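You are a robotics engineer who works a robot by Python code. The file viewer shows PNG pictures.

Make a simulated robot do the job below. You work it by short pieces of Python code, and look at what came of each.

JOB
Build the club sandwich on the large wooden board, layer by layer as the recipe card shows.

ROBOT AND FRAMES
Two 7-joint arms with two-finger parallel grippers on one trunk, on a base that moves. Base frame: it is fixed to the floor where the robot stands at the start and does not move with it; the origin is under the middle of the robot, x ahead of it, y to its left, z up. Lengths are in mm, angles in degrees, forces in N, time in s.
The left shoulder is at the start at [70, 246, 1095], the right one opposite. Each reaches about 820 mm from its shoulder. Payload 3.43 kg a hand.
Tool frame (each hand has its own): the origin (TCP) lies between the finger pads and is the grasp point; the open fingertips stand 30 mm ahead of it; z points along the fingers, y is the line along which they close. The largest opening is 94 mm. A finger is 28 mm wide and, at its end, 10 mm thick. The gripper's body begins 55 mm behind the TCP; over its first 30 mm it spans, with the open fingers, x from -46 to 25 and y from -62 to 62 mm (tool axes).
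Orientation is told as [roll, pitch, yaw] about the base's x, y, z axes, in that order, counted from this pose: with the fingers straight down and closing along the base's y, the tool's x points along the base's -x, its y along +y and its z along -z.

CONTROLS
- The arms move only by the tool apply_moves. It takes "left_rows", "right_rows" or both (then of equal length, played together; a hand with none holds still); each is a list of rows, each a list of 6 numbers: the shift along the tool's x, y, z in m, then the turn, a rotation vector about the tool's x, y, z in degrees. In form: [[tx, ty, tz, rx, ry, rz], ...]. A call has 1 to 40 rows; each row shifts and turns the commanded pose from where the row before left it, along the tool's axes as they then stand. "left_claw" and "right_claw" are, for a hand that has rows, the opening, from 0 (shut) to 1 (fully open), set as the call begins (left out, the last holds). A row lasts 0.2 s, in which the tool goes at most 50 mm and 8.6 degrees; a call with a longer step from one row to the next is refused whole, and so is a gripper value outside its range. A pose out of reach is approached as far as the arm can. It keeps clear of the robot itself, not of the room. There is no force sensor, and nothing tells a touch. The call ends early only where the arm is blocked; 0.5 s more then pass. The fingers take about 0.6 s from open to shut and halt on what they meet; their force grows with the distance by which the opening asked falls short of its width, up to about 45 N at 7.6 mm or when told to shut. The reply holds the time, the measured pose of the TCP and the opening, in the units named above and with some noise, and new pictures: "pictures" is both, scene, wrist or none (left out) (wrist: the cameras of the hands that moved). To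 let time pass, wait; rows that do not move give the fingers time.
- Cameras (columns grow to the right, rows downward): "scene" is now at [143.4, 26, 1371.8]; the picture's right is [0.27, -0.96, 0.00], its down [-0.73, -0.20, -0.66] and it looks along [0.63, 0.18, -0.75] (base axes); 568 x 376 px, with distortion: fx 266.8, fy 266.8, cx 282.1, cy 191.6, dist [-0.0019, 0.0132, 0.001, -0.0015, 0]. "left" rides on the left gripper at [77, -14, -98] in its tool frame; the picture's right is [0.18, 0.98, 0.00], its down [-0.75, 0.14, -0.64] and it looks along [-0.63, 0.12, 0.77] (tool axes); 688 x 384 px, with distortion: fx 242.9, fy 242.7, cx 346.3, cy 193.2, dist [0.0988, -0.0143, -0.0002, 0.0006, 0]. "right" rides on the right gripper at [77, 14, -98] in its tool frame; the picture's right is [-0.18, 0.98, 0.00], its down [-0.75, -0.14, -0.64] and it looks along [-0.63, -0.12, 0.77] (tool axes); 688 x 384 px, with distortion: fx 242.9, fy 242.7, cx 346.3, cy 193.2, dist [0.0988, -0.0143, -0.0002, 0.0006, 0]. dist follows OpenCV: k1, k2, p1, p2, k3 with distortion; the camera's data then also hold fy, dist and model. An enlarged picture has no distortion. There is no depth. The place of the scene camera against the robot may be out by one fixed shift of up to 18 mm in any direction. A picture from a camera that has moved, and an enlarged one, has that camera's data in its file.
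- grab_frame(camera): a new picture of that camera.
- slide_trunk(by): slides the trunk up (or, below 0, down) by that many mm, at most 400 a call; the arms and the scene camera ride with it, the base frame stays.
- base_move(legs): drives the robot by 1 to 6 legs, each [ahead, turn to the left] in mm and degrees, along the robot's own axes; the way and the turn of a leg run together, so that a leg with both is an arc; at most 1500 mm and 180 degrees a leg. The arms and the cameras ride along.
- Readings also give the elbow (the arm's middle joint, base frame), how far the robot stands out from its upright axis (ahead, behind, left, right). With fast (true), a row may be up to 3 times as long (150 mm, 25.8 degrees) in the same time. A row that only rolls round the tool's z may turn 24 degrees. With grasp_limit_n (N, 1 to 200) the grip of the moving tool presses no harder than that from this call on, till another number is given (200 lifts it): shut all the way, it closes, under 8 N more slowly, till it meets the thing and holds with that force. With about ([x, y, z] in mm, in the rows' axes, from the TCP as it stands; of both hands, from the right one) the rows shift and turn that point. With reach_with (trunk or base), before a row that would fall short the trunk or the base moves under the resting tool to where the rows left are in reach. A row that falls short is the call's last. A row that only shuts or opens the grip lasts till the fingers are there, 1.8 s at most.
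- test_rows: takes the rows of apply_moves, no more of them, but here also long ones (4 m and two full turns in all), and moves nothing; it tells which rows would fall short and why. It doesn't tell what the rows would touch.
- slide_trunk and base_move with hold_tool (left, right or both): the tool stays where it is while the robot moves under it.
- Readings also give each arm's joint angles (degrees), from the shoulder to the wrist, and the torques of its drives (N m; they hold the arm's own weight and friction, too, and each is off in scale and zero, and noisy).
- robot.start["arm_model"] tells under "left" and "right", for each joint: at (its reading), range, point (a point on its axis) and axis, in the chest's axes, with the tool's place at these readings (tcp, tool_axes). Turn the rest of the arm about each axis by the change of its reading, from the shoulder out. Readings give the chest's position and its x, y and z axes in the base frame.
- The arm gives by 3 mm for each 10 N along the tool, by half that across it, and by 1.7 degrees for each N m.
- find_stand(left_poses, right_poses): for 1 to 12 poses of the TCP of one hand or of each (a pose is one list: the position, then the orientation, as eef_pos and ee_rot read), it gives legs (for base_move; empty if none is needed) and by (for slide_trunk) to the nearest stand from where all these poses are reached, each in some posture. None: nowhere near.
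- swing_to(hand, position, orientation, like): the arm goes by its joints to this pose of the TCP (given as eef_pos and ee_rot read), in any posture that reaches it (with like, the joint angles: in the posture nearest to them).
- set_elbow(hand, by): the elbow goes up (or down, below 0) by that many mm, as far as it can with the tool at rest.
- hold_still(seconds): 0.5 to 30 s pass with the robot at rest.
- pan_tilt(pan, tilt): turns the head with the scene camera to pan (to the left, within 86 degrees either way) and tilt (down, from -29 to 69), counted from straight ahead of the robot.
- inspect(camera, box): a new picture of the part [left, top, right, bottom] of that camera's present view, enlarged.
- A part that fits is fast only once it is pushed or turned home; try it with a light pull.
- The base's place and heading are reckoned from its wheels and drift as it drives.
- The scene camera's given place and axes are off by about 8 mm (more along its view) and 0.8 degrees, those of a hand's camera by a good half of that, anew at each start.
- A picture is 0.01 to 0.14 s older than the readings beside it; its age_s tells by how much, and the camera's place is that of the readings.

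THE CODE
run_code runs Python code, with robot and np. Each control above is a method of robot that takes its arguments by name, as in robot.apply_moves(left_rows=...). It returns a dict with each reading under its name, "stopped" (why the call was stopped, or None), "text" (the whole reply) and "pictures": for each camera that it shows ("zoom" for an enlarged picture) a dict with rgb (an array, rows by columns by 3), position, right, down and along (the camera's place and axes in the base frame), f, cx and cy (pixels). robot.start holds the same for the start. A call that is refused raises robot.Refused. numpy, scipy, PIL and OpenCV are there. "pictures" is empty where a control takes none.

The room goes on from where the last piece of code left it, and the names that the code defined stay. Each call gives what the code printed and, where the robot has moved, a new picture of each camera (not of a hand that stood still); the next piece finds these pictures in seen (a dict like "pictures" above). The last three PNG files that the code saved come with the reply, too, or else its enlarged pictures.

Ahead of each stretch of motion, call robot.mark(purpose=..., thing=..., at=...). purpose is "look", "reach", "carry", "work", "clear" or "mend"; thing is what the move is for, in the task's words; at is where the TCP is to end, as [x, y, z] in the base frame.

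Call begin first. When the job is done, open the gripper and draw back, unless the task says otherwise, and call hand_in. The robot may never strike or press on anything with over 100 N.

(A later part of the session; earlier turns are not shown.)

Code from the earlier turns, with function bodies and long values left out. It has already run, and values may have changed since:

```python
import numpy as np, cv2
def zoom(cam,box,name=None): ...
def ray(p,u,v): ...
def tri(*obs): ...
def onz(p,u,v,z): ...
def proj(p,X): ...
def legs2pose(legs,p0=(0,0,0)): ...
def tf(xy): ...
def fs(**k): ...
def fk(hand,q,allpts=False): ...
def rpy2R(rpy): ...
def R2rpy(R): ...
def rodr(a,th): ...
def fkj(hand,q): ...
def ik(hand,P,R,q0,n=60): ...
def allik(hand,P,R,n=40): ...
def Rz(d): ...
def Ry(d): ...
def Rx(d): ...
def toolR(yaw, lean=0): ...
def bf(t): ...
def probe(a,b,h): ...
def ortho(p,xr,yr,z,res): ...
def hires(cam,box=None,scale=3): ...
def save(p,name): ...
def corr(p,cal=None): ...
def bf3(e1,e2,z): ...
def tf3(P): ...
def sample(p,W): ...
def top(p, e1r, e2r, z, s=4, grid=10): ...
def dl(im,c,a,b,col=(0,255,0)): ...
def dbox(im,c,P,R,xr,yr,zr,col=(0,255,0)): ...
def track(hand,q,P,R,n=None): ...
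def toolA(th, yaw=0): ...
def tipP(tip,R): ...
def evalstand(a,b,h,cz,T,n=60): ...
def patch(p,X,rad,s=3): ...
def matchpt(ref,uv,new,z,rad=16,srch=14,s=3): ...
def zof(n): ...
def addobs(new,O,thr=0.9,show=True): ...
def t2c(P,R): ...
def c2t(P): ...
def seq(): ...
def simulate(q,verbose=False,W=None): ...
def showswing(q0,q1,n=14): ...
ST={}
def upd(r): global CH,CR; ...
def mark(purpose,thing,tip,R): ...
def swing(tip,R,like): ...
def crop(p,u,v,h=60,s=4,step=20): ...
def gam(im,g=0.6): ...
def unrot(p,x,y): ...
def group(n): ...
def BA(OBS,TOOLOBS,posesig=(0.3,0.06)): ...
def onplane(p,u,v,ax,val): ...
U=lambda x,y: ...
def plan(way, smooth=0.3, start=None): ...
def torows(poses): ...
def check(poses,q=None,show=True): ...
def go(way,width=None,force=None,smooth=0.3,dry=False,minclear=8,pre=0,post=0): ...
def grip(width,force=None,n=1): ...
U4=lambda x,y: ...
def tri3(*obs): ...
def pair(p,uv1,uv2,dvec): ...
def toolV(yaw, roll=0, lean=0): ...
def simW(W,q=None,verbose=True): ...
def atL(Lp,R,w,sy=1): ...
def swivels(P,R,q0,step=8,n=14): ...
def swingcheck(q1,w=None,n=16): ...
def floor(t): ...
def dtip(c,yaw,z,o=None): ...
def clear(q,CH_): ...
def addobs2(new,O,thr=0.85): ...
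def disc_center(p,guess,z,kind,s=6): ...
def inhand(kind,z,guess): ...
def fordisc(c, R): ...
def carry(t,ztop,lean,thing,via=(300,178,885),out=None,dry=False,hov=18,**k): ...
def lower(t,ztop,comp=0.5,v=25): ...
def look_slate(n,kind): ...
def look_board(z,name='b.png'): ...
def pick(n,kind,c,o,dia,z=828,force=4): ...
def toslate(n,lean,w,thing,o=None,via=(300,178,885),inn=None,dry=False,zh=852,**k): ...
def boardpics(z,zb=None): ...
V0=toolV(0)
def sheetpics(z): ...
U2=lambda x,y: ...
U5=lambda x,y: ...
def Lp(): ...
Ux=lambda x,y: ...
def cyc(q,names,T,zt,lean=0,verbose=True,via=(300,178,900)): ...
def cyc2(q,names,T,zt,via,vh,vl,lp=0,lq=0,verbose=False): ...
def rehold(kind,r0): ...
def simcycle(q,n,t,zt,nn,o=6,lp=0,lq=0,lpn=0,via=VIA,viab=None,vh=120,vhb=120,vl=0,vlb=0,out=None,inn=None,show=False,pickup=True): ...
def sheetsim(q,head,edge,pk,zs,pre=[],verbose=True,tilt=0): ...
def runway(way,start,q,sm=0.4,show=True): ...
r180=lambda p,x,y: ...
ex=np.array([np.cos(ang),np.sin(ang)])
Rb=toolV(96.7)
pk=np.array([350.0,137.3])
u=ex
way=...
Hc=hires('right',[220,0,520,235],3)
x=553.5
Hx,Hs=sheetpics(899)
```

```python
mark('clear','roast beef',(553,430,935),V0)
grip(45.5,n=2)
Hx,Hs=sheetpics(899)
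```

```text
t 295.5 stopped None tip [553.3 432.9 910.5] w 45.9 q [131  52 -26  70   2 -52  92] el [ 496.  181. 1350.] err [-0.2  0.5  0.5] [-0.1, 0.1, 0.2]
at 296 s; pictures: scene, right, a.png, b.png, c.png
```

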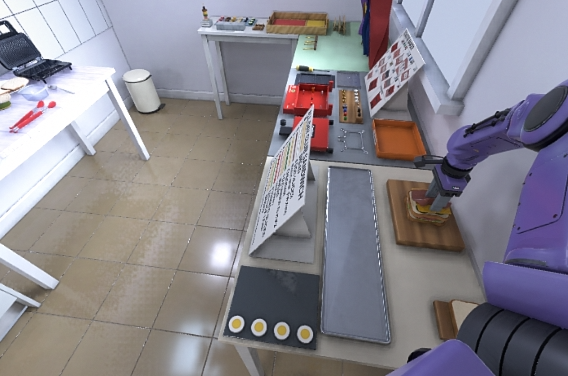

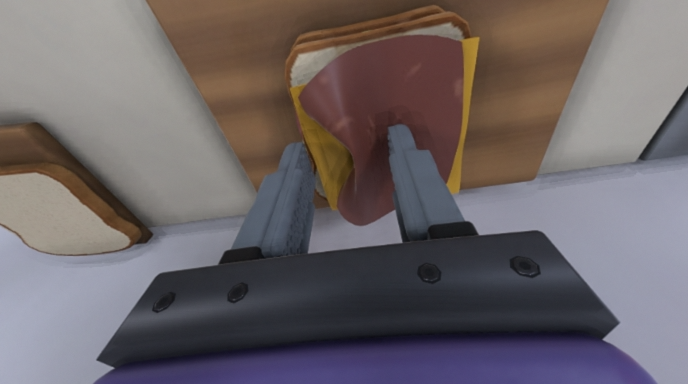

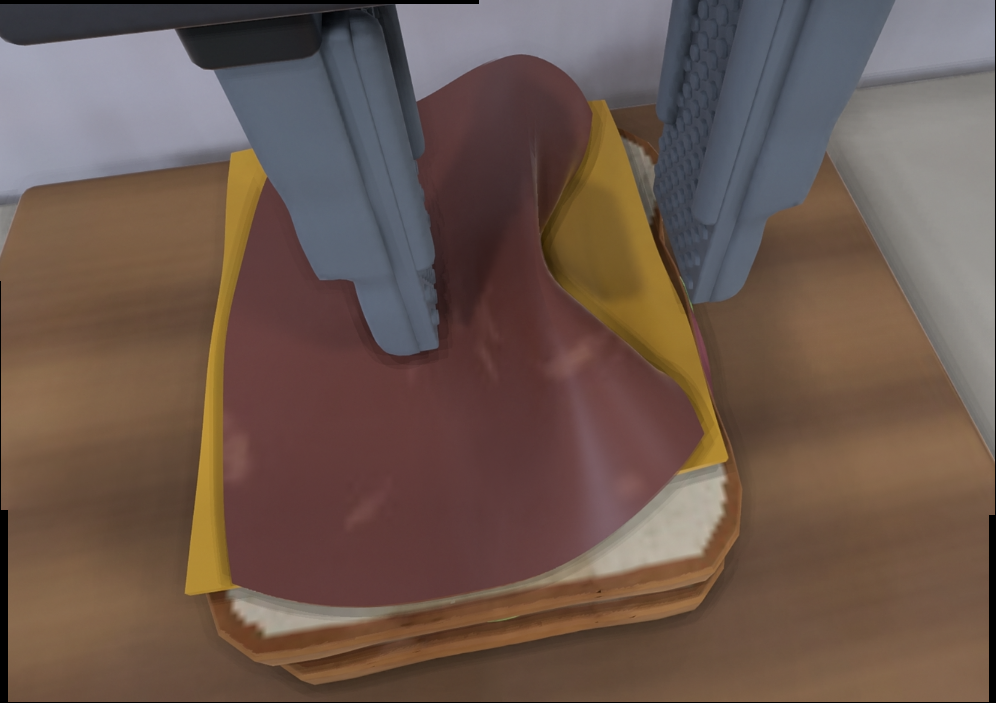

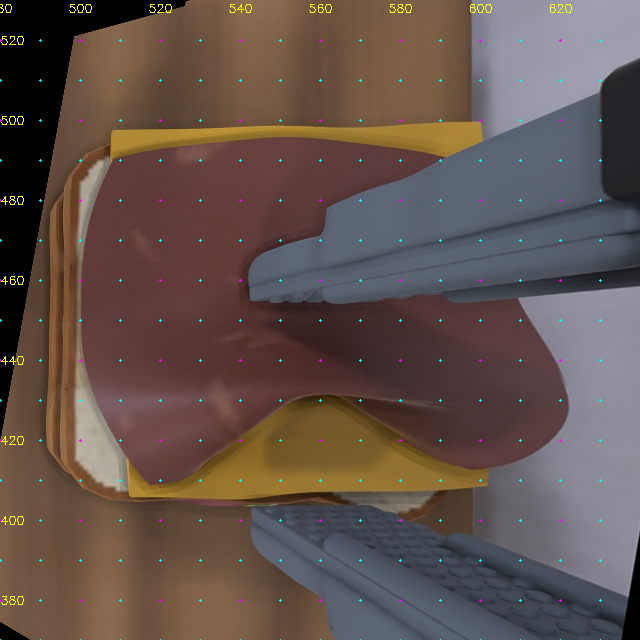

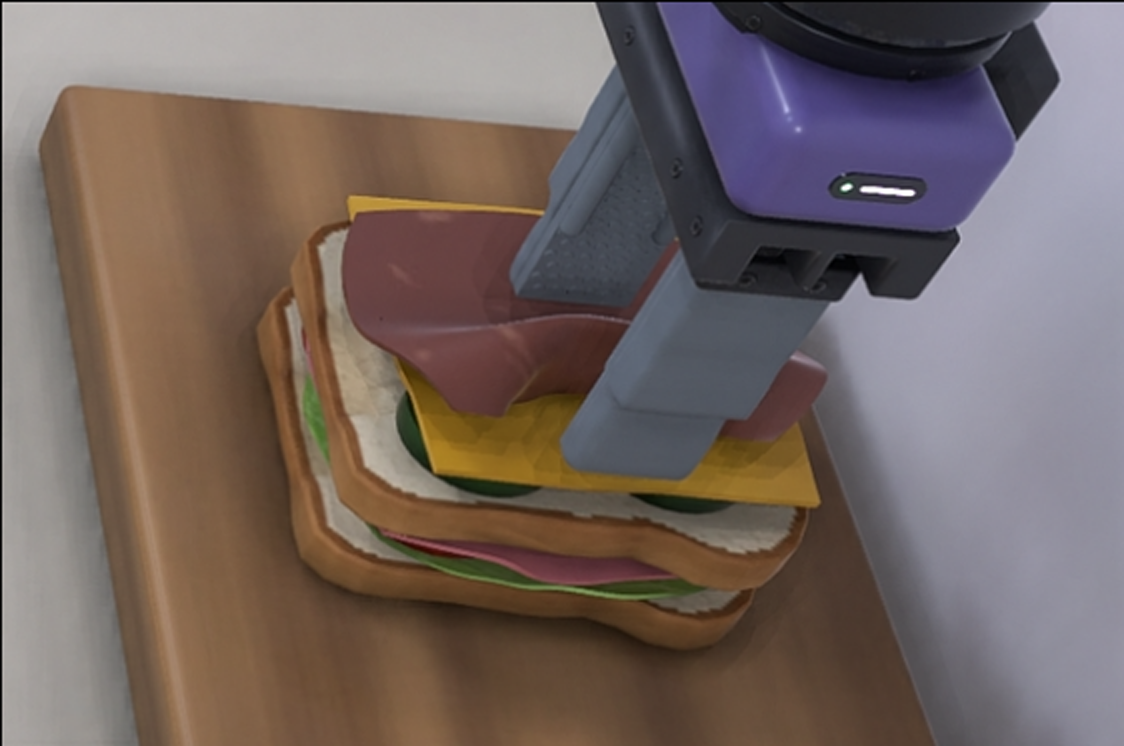

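```python
print('edge hand',[np.round(onplane(*r180(Hx,u,v),2,898),1) for u,v in [(543,248),(560,285),(600,320),(560,195)]])
print('edge scene',[np.round(onplane(Hs,u/2,v/2,2,898),1) for u,v in [(583,393),(545,396),(505,410)]])
for e2 in (432,435,438): print('crest',e2,[np.round(onplane(Hs,u/2,v/2,1,e2),1) for u,v in [(500,322),(560,315),(620,319)]])
print('crest hand',[np.round(onplane(*r180(Hx,535,240),2,z),1) for z in (910,915,920)])
print('ched corner',tri3(r180(Hx,726,460),(Hs,435/2,472/2)),tri3(r180(Hx,187,594),(Hs,348/2,197/2)),tri3(r180(Hx,604,101),(Hs,819/2,504/2)))
print('beef spot',tri3(r180(Hx,366,503),(Hs,400/2,273/2)))
```

```text
edge hand [array([561.8, 431. , 898. ]), array([552.3, 429. , 898. ]), array([543. , 422.5, 898. ]), array([575. , 424.9, 898. ])]
edge scene [array([555.7, 434.7, 898. ]), array([545.9, 432.4, 898. ]), array([534.9, 426.3, 898. ])]
crest 432 [array([525.1, 432. , 924.1]), array([537.5, 432. , 928.8]), array([551.4, 432. , 929.5])]
crest 435 [array([526.9, 435. , 920.9]), array([539.4, 435. , 925.6]), array([553.4, 435. , 926.3])]
crest 438 [array([528.7, 438. , 917.7]), array([541.3, 438. , 922.4]), array([555.3, 438. , 923.1])]
crest hand [array([556.5, 433.4, 910. ]), array([553.4, 433.8, 915. ]), array([550.2, 434.2, 920. ])]
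ched corner (array([513.8, 405.3, 895.8]), [0.8, 0.8]) (array([508.8, 497.7, 897.2]), [0.6, 0.6]) (array([606. , 407.8, 895.1]), [0.9, 0.9])
beef spot (array([516.4, 469. , 899.5]), [0.2, 0.2])
at 296 s; pictures: none, as the robot has not moved
```

```python
Rw=toolV(0,8);L=lambda e2,z:atL((557,e2,z),Rw,64,-1)
mark('mend','roast beef',L(410,902),Rw)
go([(L(424,913),Rw,45),(L(433,912),Rw,30),(L(442.5,904.5),Rw,25)],width=64,smooth=0.2)
print('pad corner',ST['P']+30*ST['R'][:,2]-ST['w']/2*ST['R'][:,1])
Hx,Hs=sheetpics(899)
```

```text
sim: 8 rows, card 265 wall 47 joint margin 35 err 0.0 lowest body 986 [128  54 -22  66   1 -45  89] el [ 501.  187. 1336.]
t 297.7 stopped None tip [556.2 474.9 909.9] w 63.7 q [128  54 -22  66   1 -46  89] el [ 501.  185. 1335.] err [-0.8  0.8  0.9] [-0.2, -0.0, 0.3]
pad corner [556.4 443.3 905.6]
at 298 s; pictures: scene, right, a.png, b.png, c.png
```

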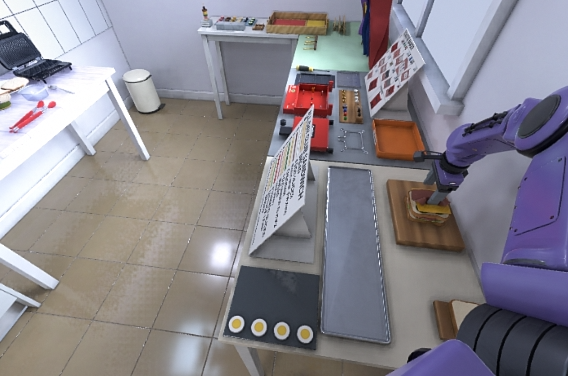

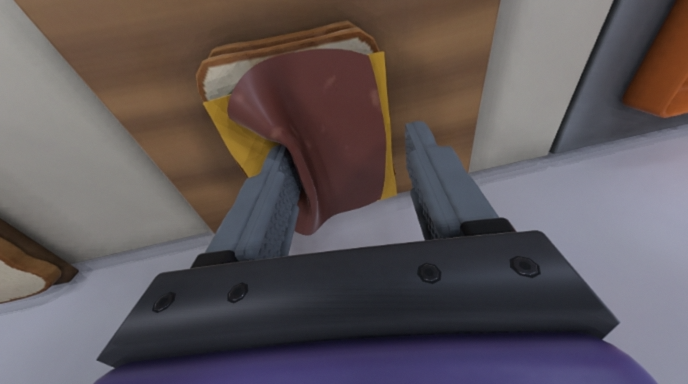

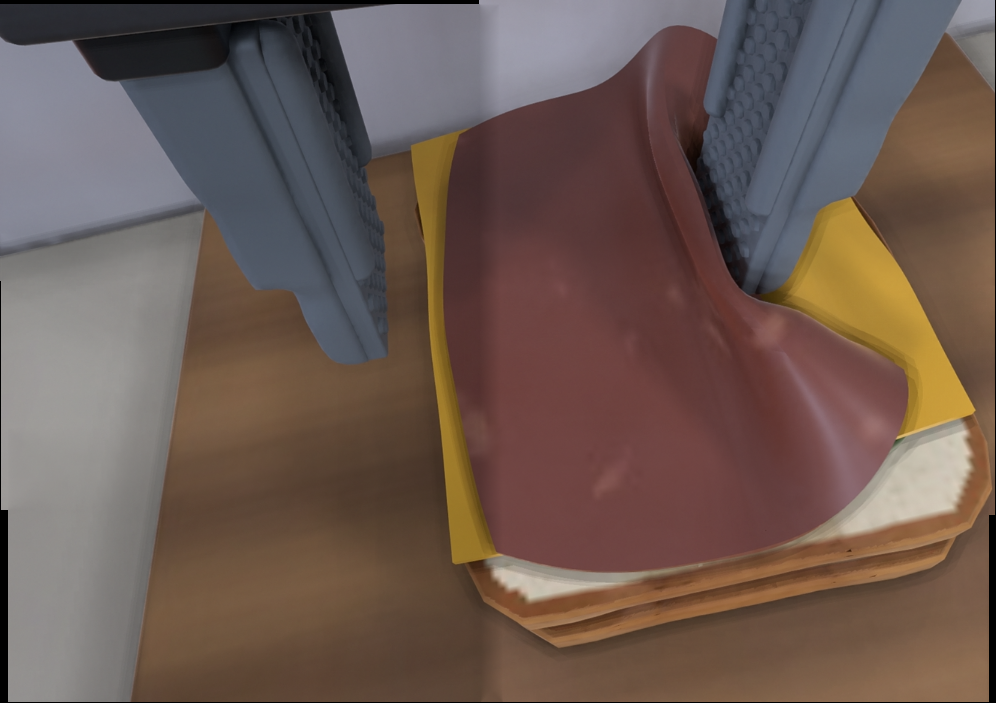

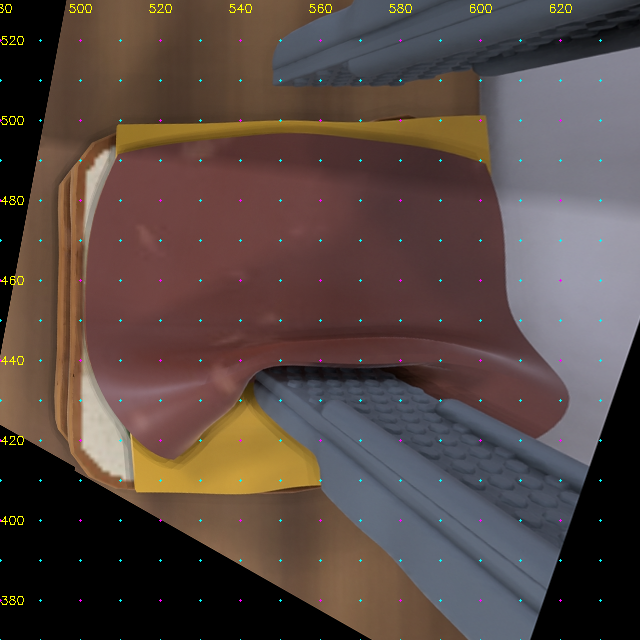

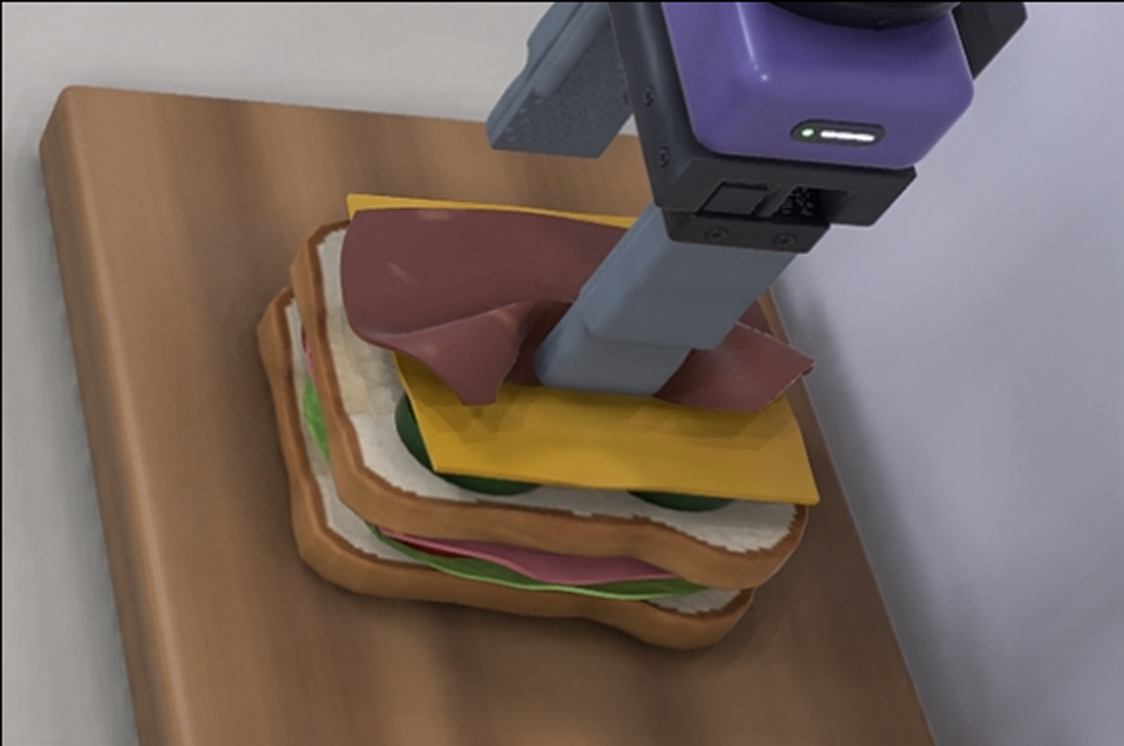

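```python
go([(L(443.5,898.8),Rw,15)],smooth=0.15)
print('pad corner',ST['P']+30*ST['R'][:,2]-ST['w']/2*ST['R'][:,1])
Hx=hires('right',[240,80,360,240],6);save(np.rot90(Hx['rgb'],2).copy(),'a.png')
Hs=hires('scene',[412,190,450,216],6);save(cv2.resize(Hs['rgb'],None,fx=3.5,fy=3.5,interpolation=cv2.INTER_CUBIC),'c.png')
```

```text
sim: 3 rows, card 268 wall 47 joint margin 42 err 0.0 lowest body 980 [126  54 -21  65   1 -45  89] el [ 500.  189. 1331.]
t 298.7 stopped None tip [557.2 475.4 903.7] w 63.7 q [126  54 -20  64   1 -46  88] el [ 498.  192. 1330.] err [0.2 0.4 0.4] [-0.2, -0.0, 0.3]
pad corner [557.4 443.9 899.4]
at 299 s; pictures: scene, right, a.png, c.png
```

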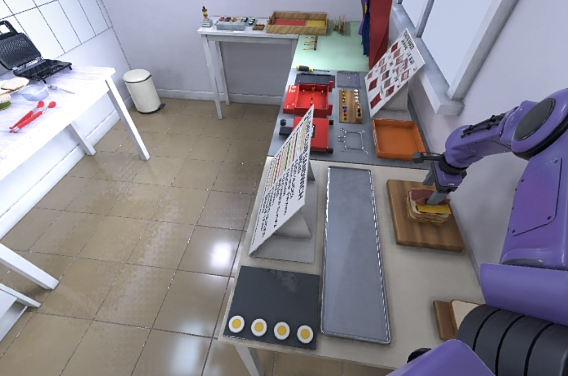

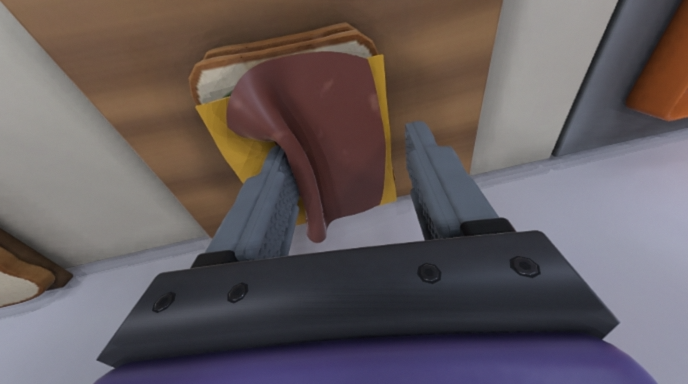

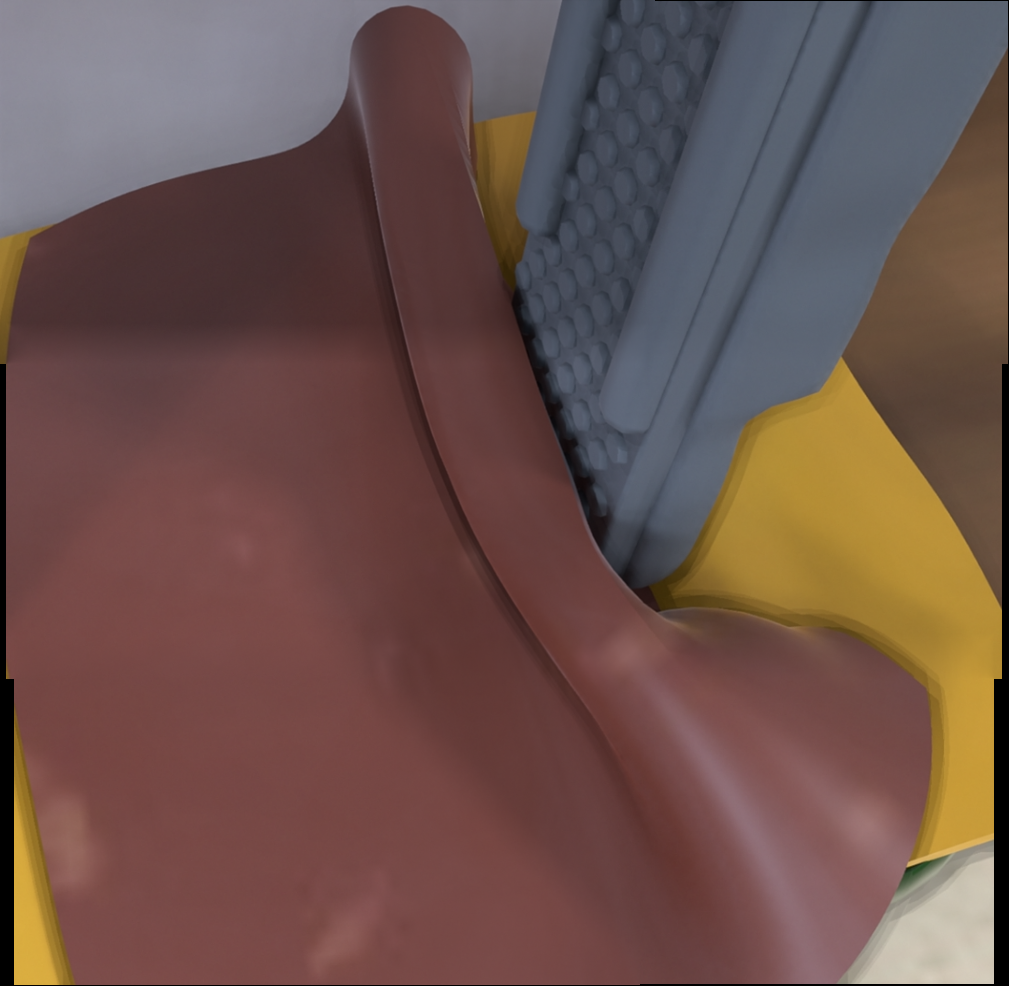

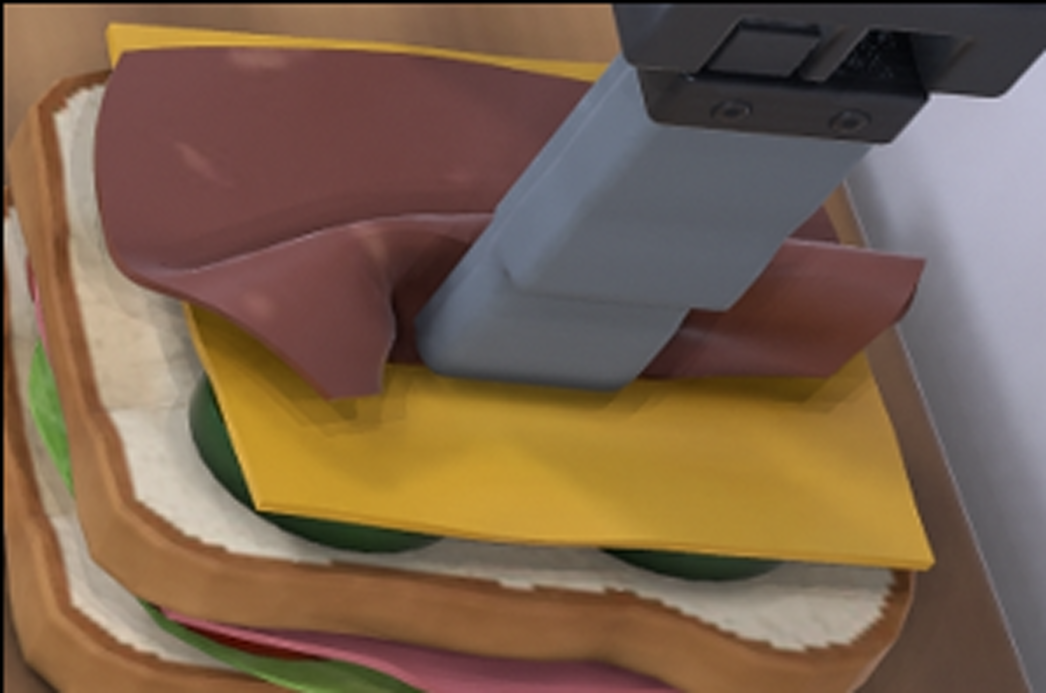

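```python
go([(L(428,899.0),Rw,25)],smooth=0.2)
print('pad corner',ST['P']+30*ST['R'][:,2]-ST['w']/2*ST['R'][:,1])
Hx,Hs=sheetpics(899)
```

```text
sim: 5 rows, card 268 wall 47 joint margin 39 err 0.0 lowest body 980 [131  53 -25  70   0 -42  88] el [ 502.  183. 1344.]
t 300.1 stopped None tip [557.4 459.9 904. ] w 63.7 q [130  54 -24  70   0 -42  88] el [ 504.  183. 1345.] err [0.4 0.2 0.5] [-0.1, 0.1, 0.2]
pad corner [557.5 428.3 899.6]
at 300 s; pictures: scene, right, a.png, b.png, c.png
```

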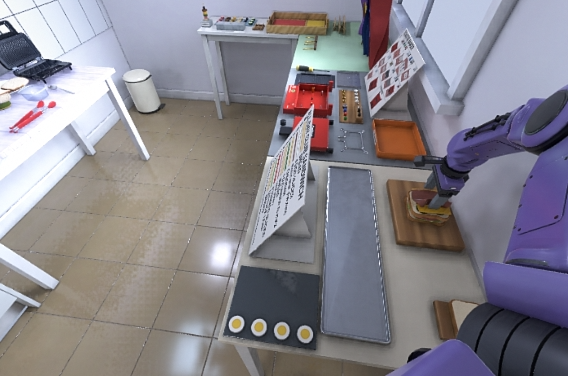

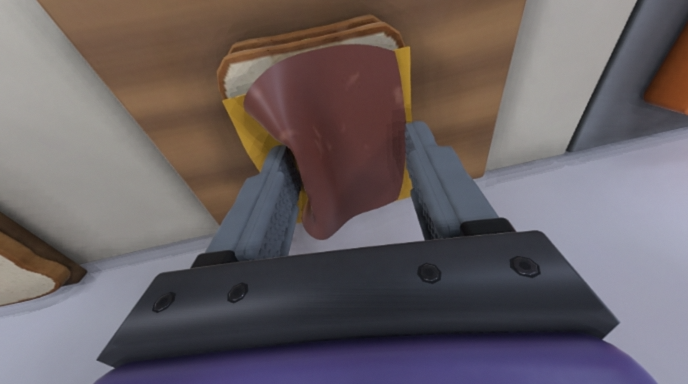

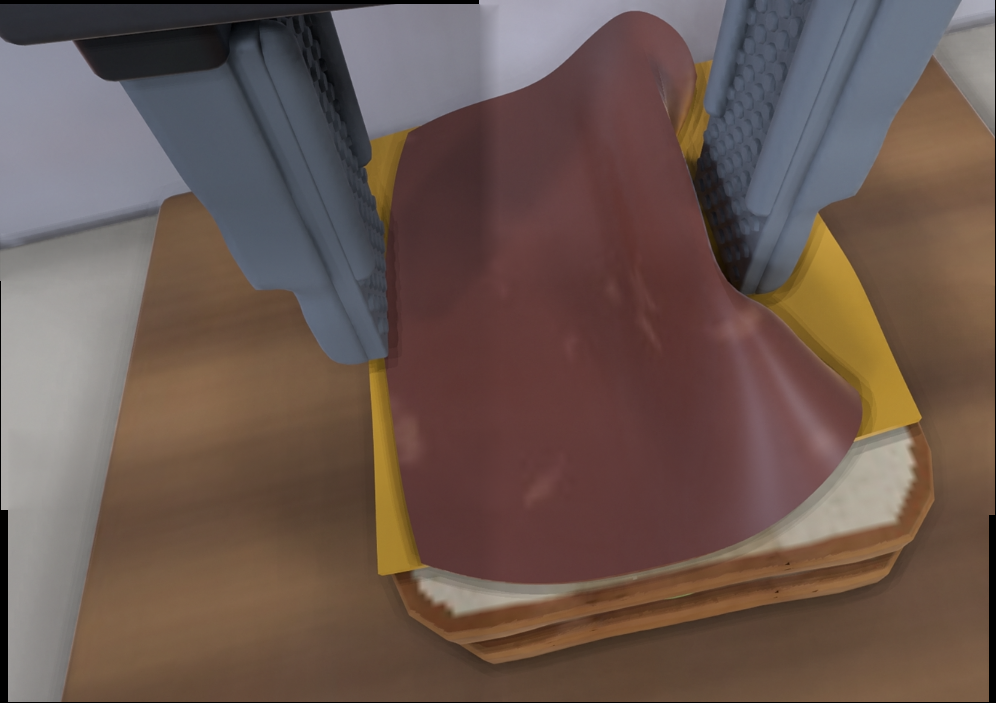

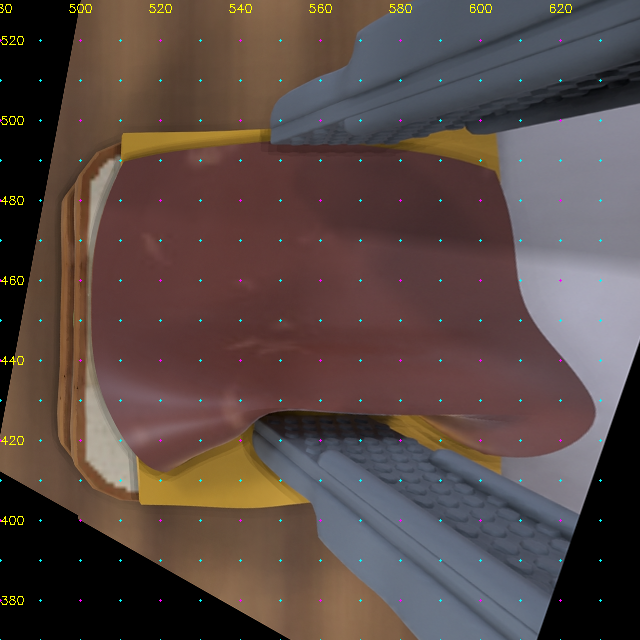

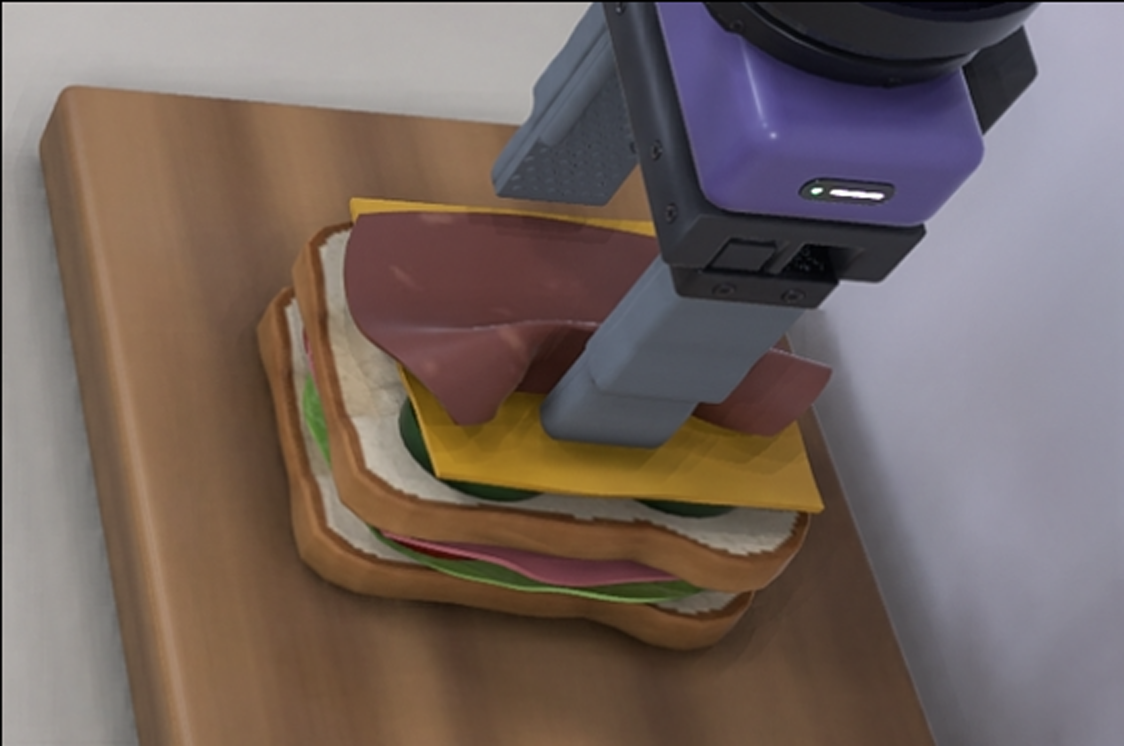

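```python
mark('mend','roast beef',L(441,932),Rw)
go([(L(429,907),Rw,30),(L(439,913),Rw,30),(L(443,921),Rw,30),(L(443,933),Rw,35)],smooth=0.2)
print('pad corner',ST['P']+30*ST['R'][:,2]-ST['w']/2*ST['R'][:,1])
Hx,Hs=sheetpics(899)
```

```text
sim: 8 rows, card 267 wall 47 joint margin 36 err 0.0 lowest body 983 [134  52 -26  68   2 -47  90] el [ 499.  181. 1355.]
t 302.1 stopped None tip [554.9 473.8 937.7] w 63.7 q [134  52 -26  68   0 -48  91] el [ 501.  180. 1356.] err [-2.1 -0.8  0.2] [-0.1, 0.1, 0.2]
pad corner [555.  442.3 933.3]
at 302 s; pictures: scene, right, a.png, b.png, c.png
```

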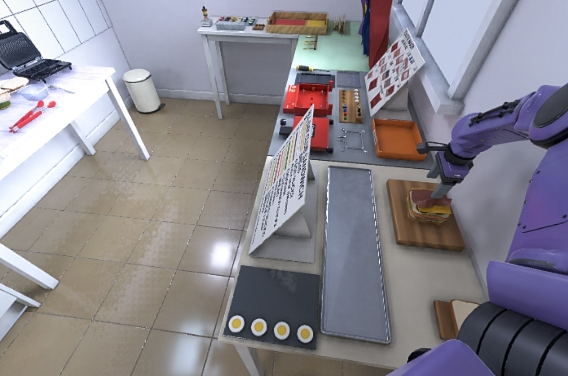

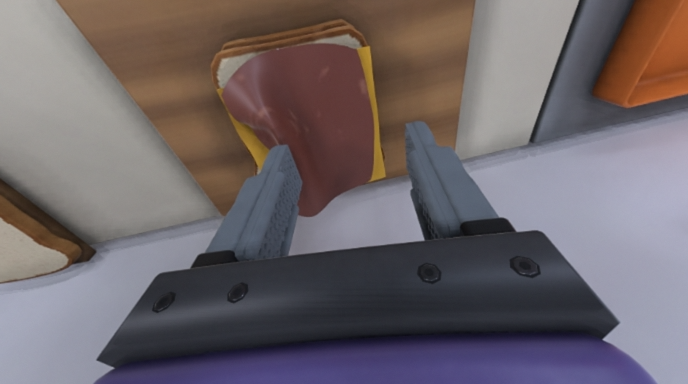

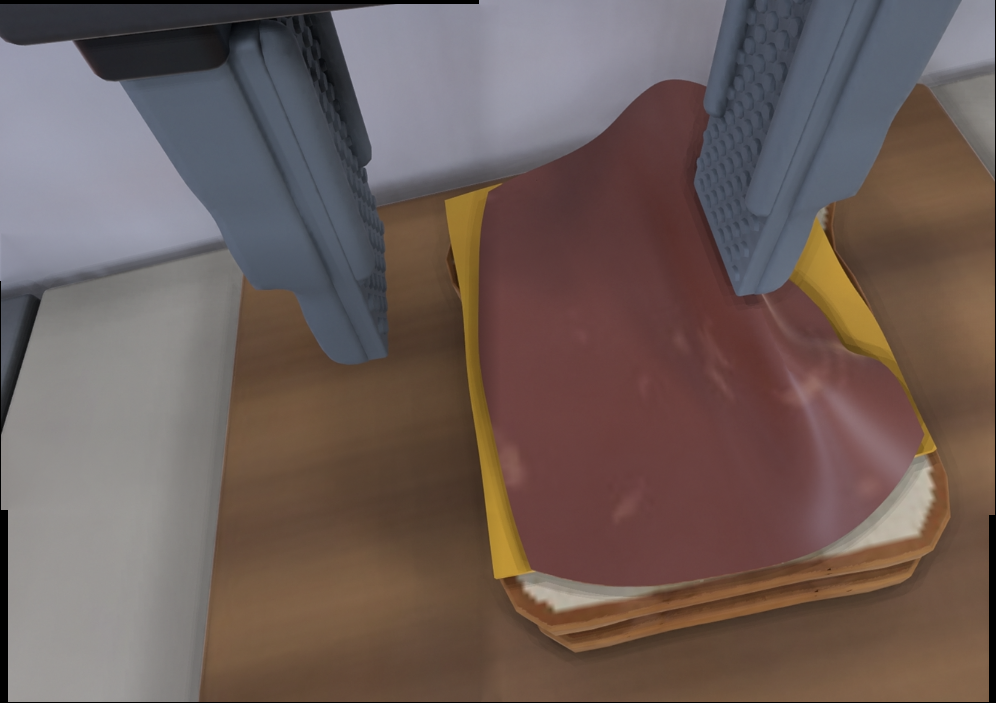

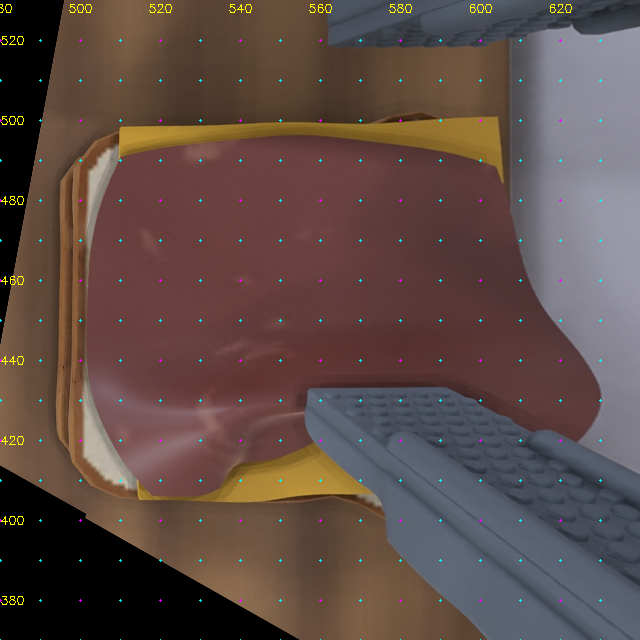

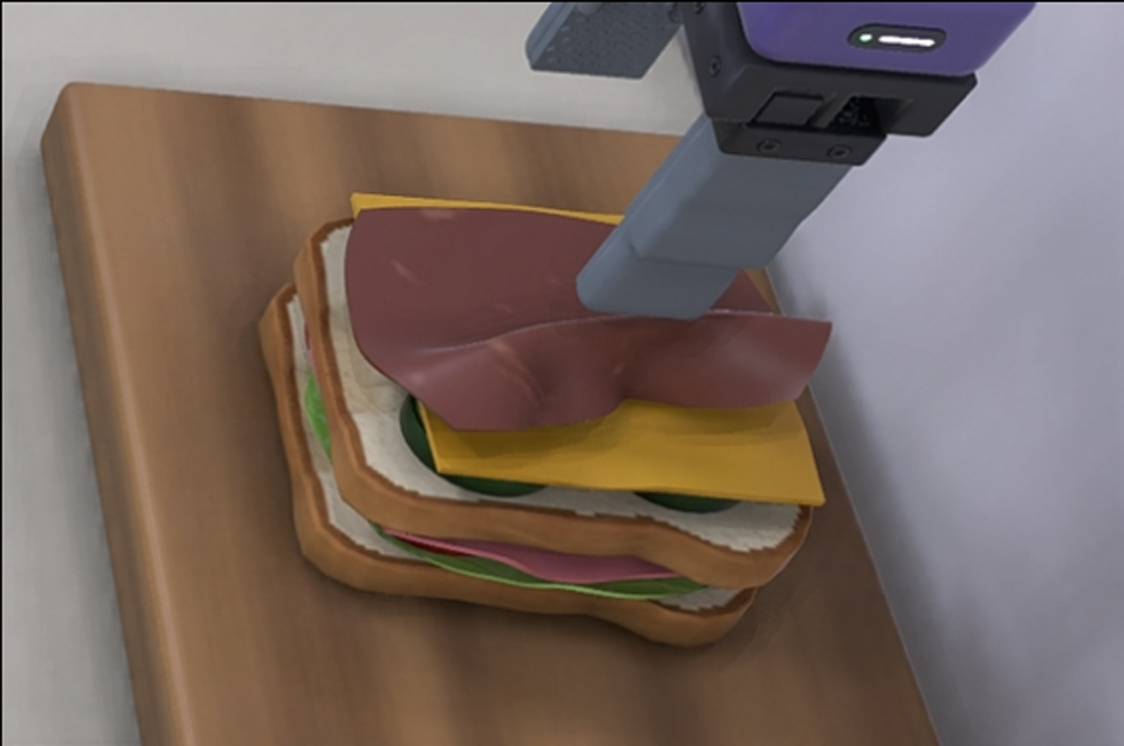

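```python
Hs=hires('scene',[412,190,450,216],6);save(cv2.resize(Hs['rgb'],None,fx=4,fy=4,interpolation=cv2.INTER_CUBIC),'c.png')
save(top(Hs,(490,630),(380,500),898,6),'b.png')
```

```text
at 302 s; pictures: c.png, b.png
```

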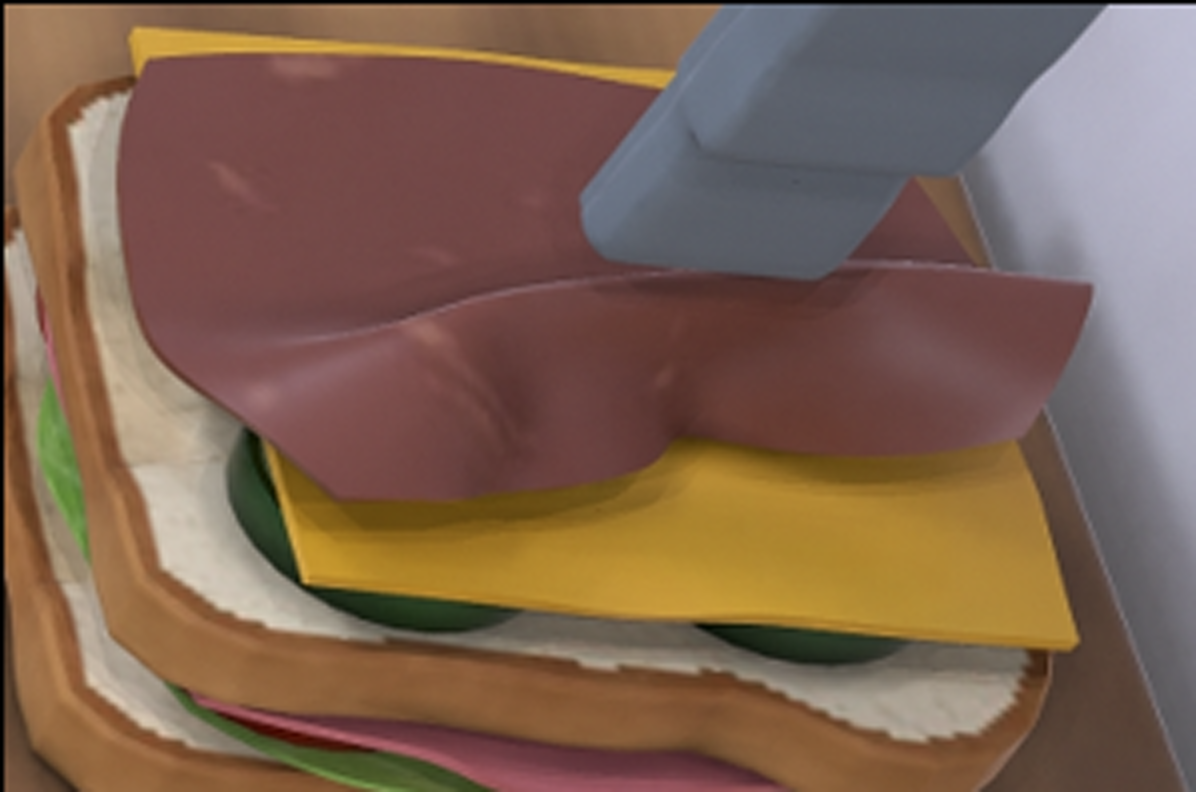

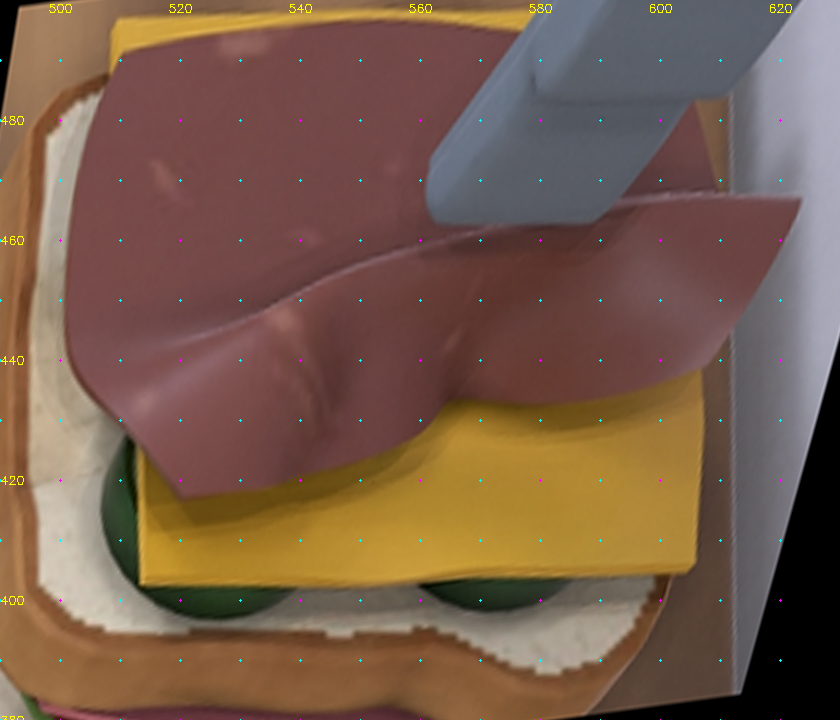

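```python
L2=lambda e1,e2,z:atL((e1,e2,z),Rw,64,-1)
mark('mend','roast beef',L2(566,452,914),Rw)
go([(L2(566,437,930),Rw,30),(L2(566,438,922),Rw,25),(L2(566,446,919),Rw,25),(L2(566,452,913),Rw,25)],smooth=0.2)
print('pad corner',ST['P']+30*ST['R'][:,2]-ST['w']/2*ST['R'][:,1])
Hx,Hs=sheetpics(899)
```

```text
sim: 8 rows, card 269 wall 38 joint margin 34 err 0.1 lowest body 995 [128  55 -20  62   0 -49  90] el [ 505.  186. 1330.]
t 304.1 stopped None tip [566.  483.3 918.1] w 63.7 q [127  55 -20  62   1 -49  89] el [ 504.  186. 1331.] err [-0.  -0.3  0.6] [-0.1, -0.0, 0.2]
pad corner [566.1 451.7 913.7]
at 304 s; pictures: scene, right, a.png, b.png, c.png
```

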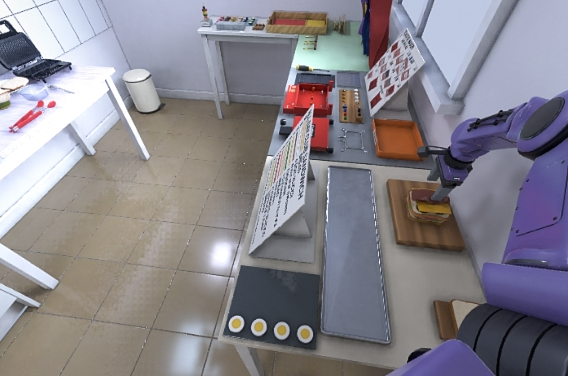

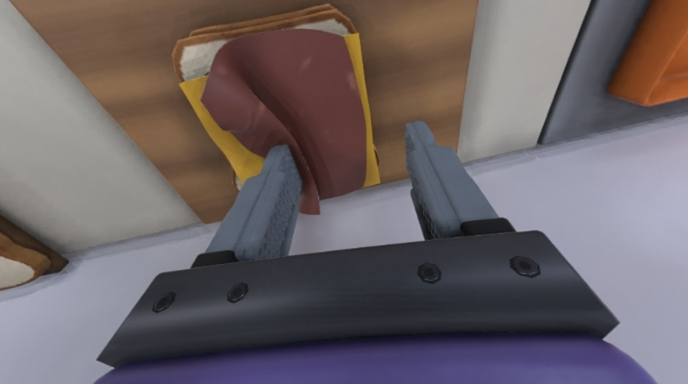

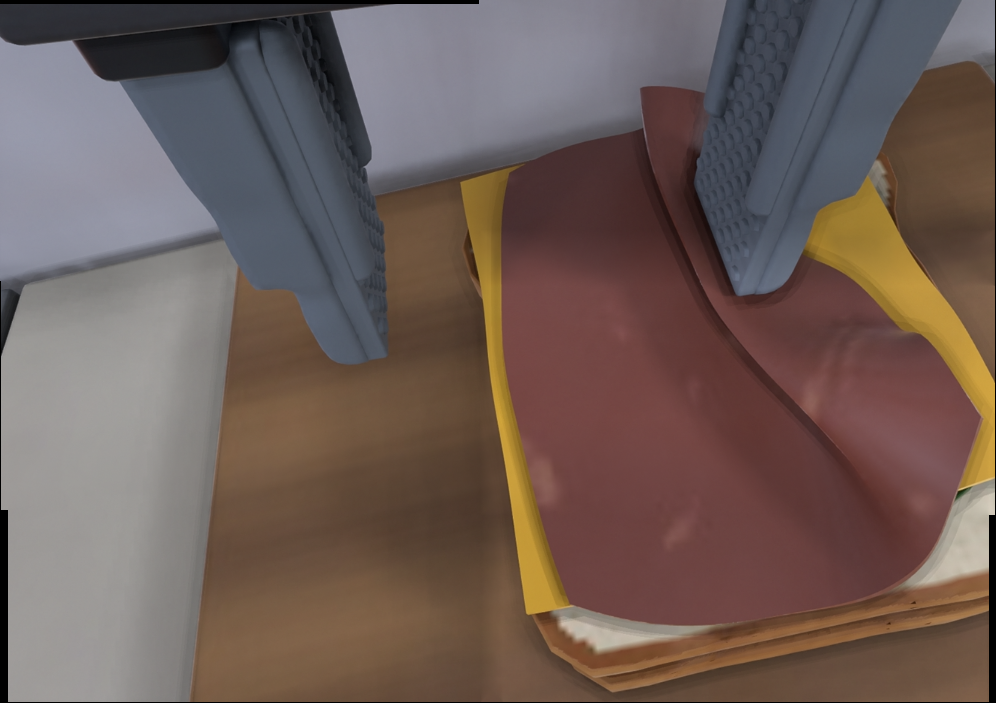

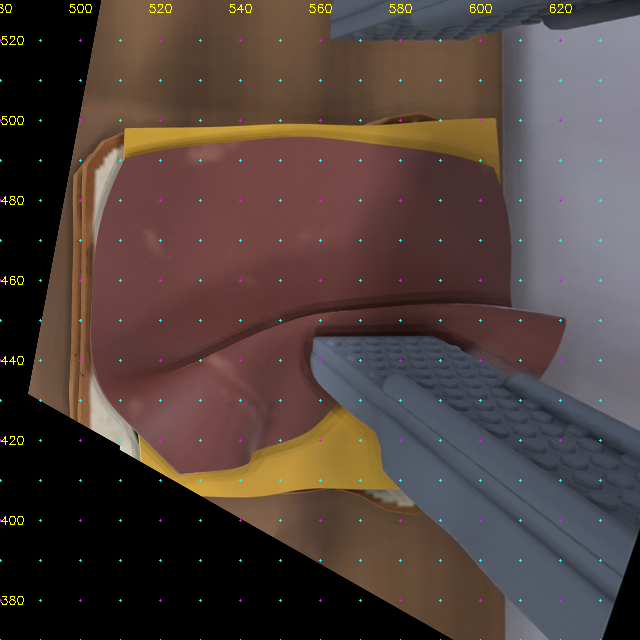

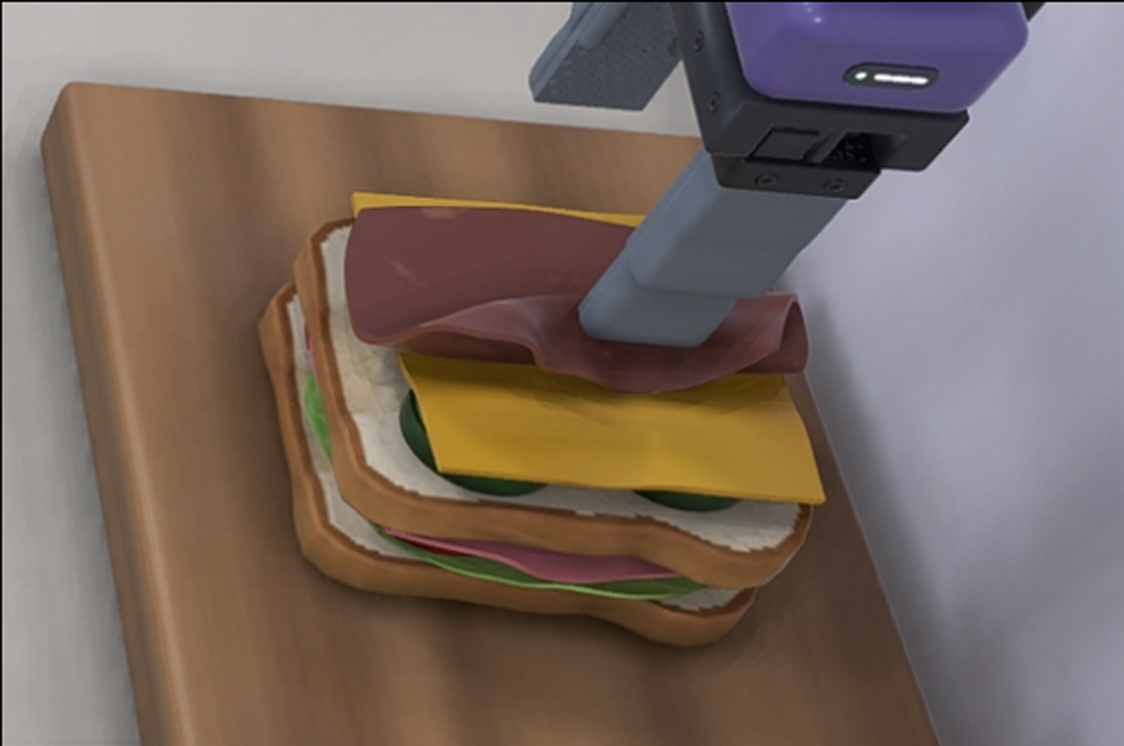

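```python
mark('mend','roast beef',L2(562,421,902),Rw)
go([(L2(565,444,909),Rw,30),(L2(563,433,904.5),Rw,30),(L2(562,421,901.5),Rw,30)],smooth=0.2)
print('pad corner',ST['P']+30*ST['R'][:,2]-ST['w']/2*ST['R'][:,1])
Hx,Hs=sheetpics(899)
```

```text
sim: 7 rows, card 273 wall 38 joint margin 36 err 0.0 lowest body 983 [134  54 -27  73  -2 -41  88] el [ 508.  179. 1349.]
t 305.8 stopped None tip [563.3 453.1 906.4] w 63.7 q [134  54 -27  72  -1 -41  87] el [ 507.  179. 1349.] err [1.3 0.4 0.4] [-0.0, 0.1, 0.2]
pad corner [563.4 421.5 902. ]
at 306 s; pictures: scene, right, a.png, b.png, c.png
```

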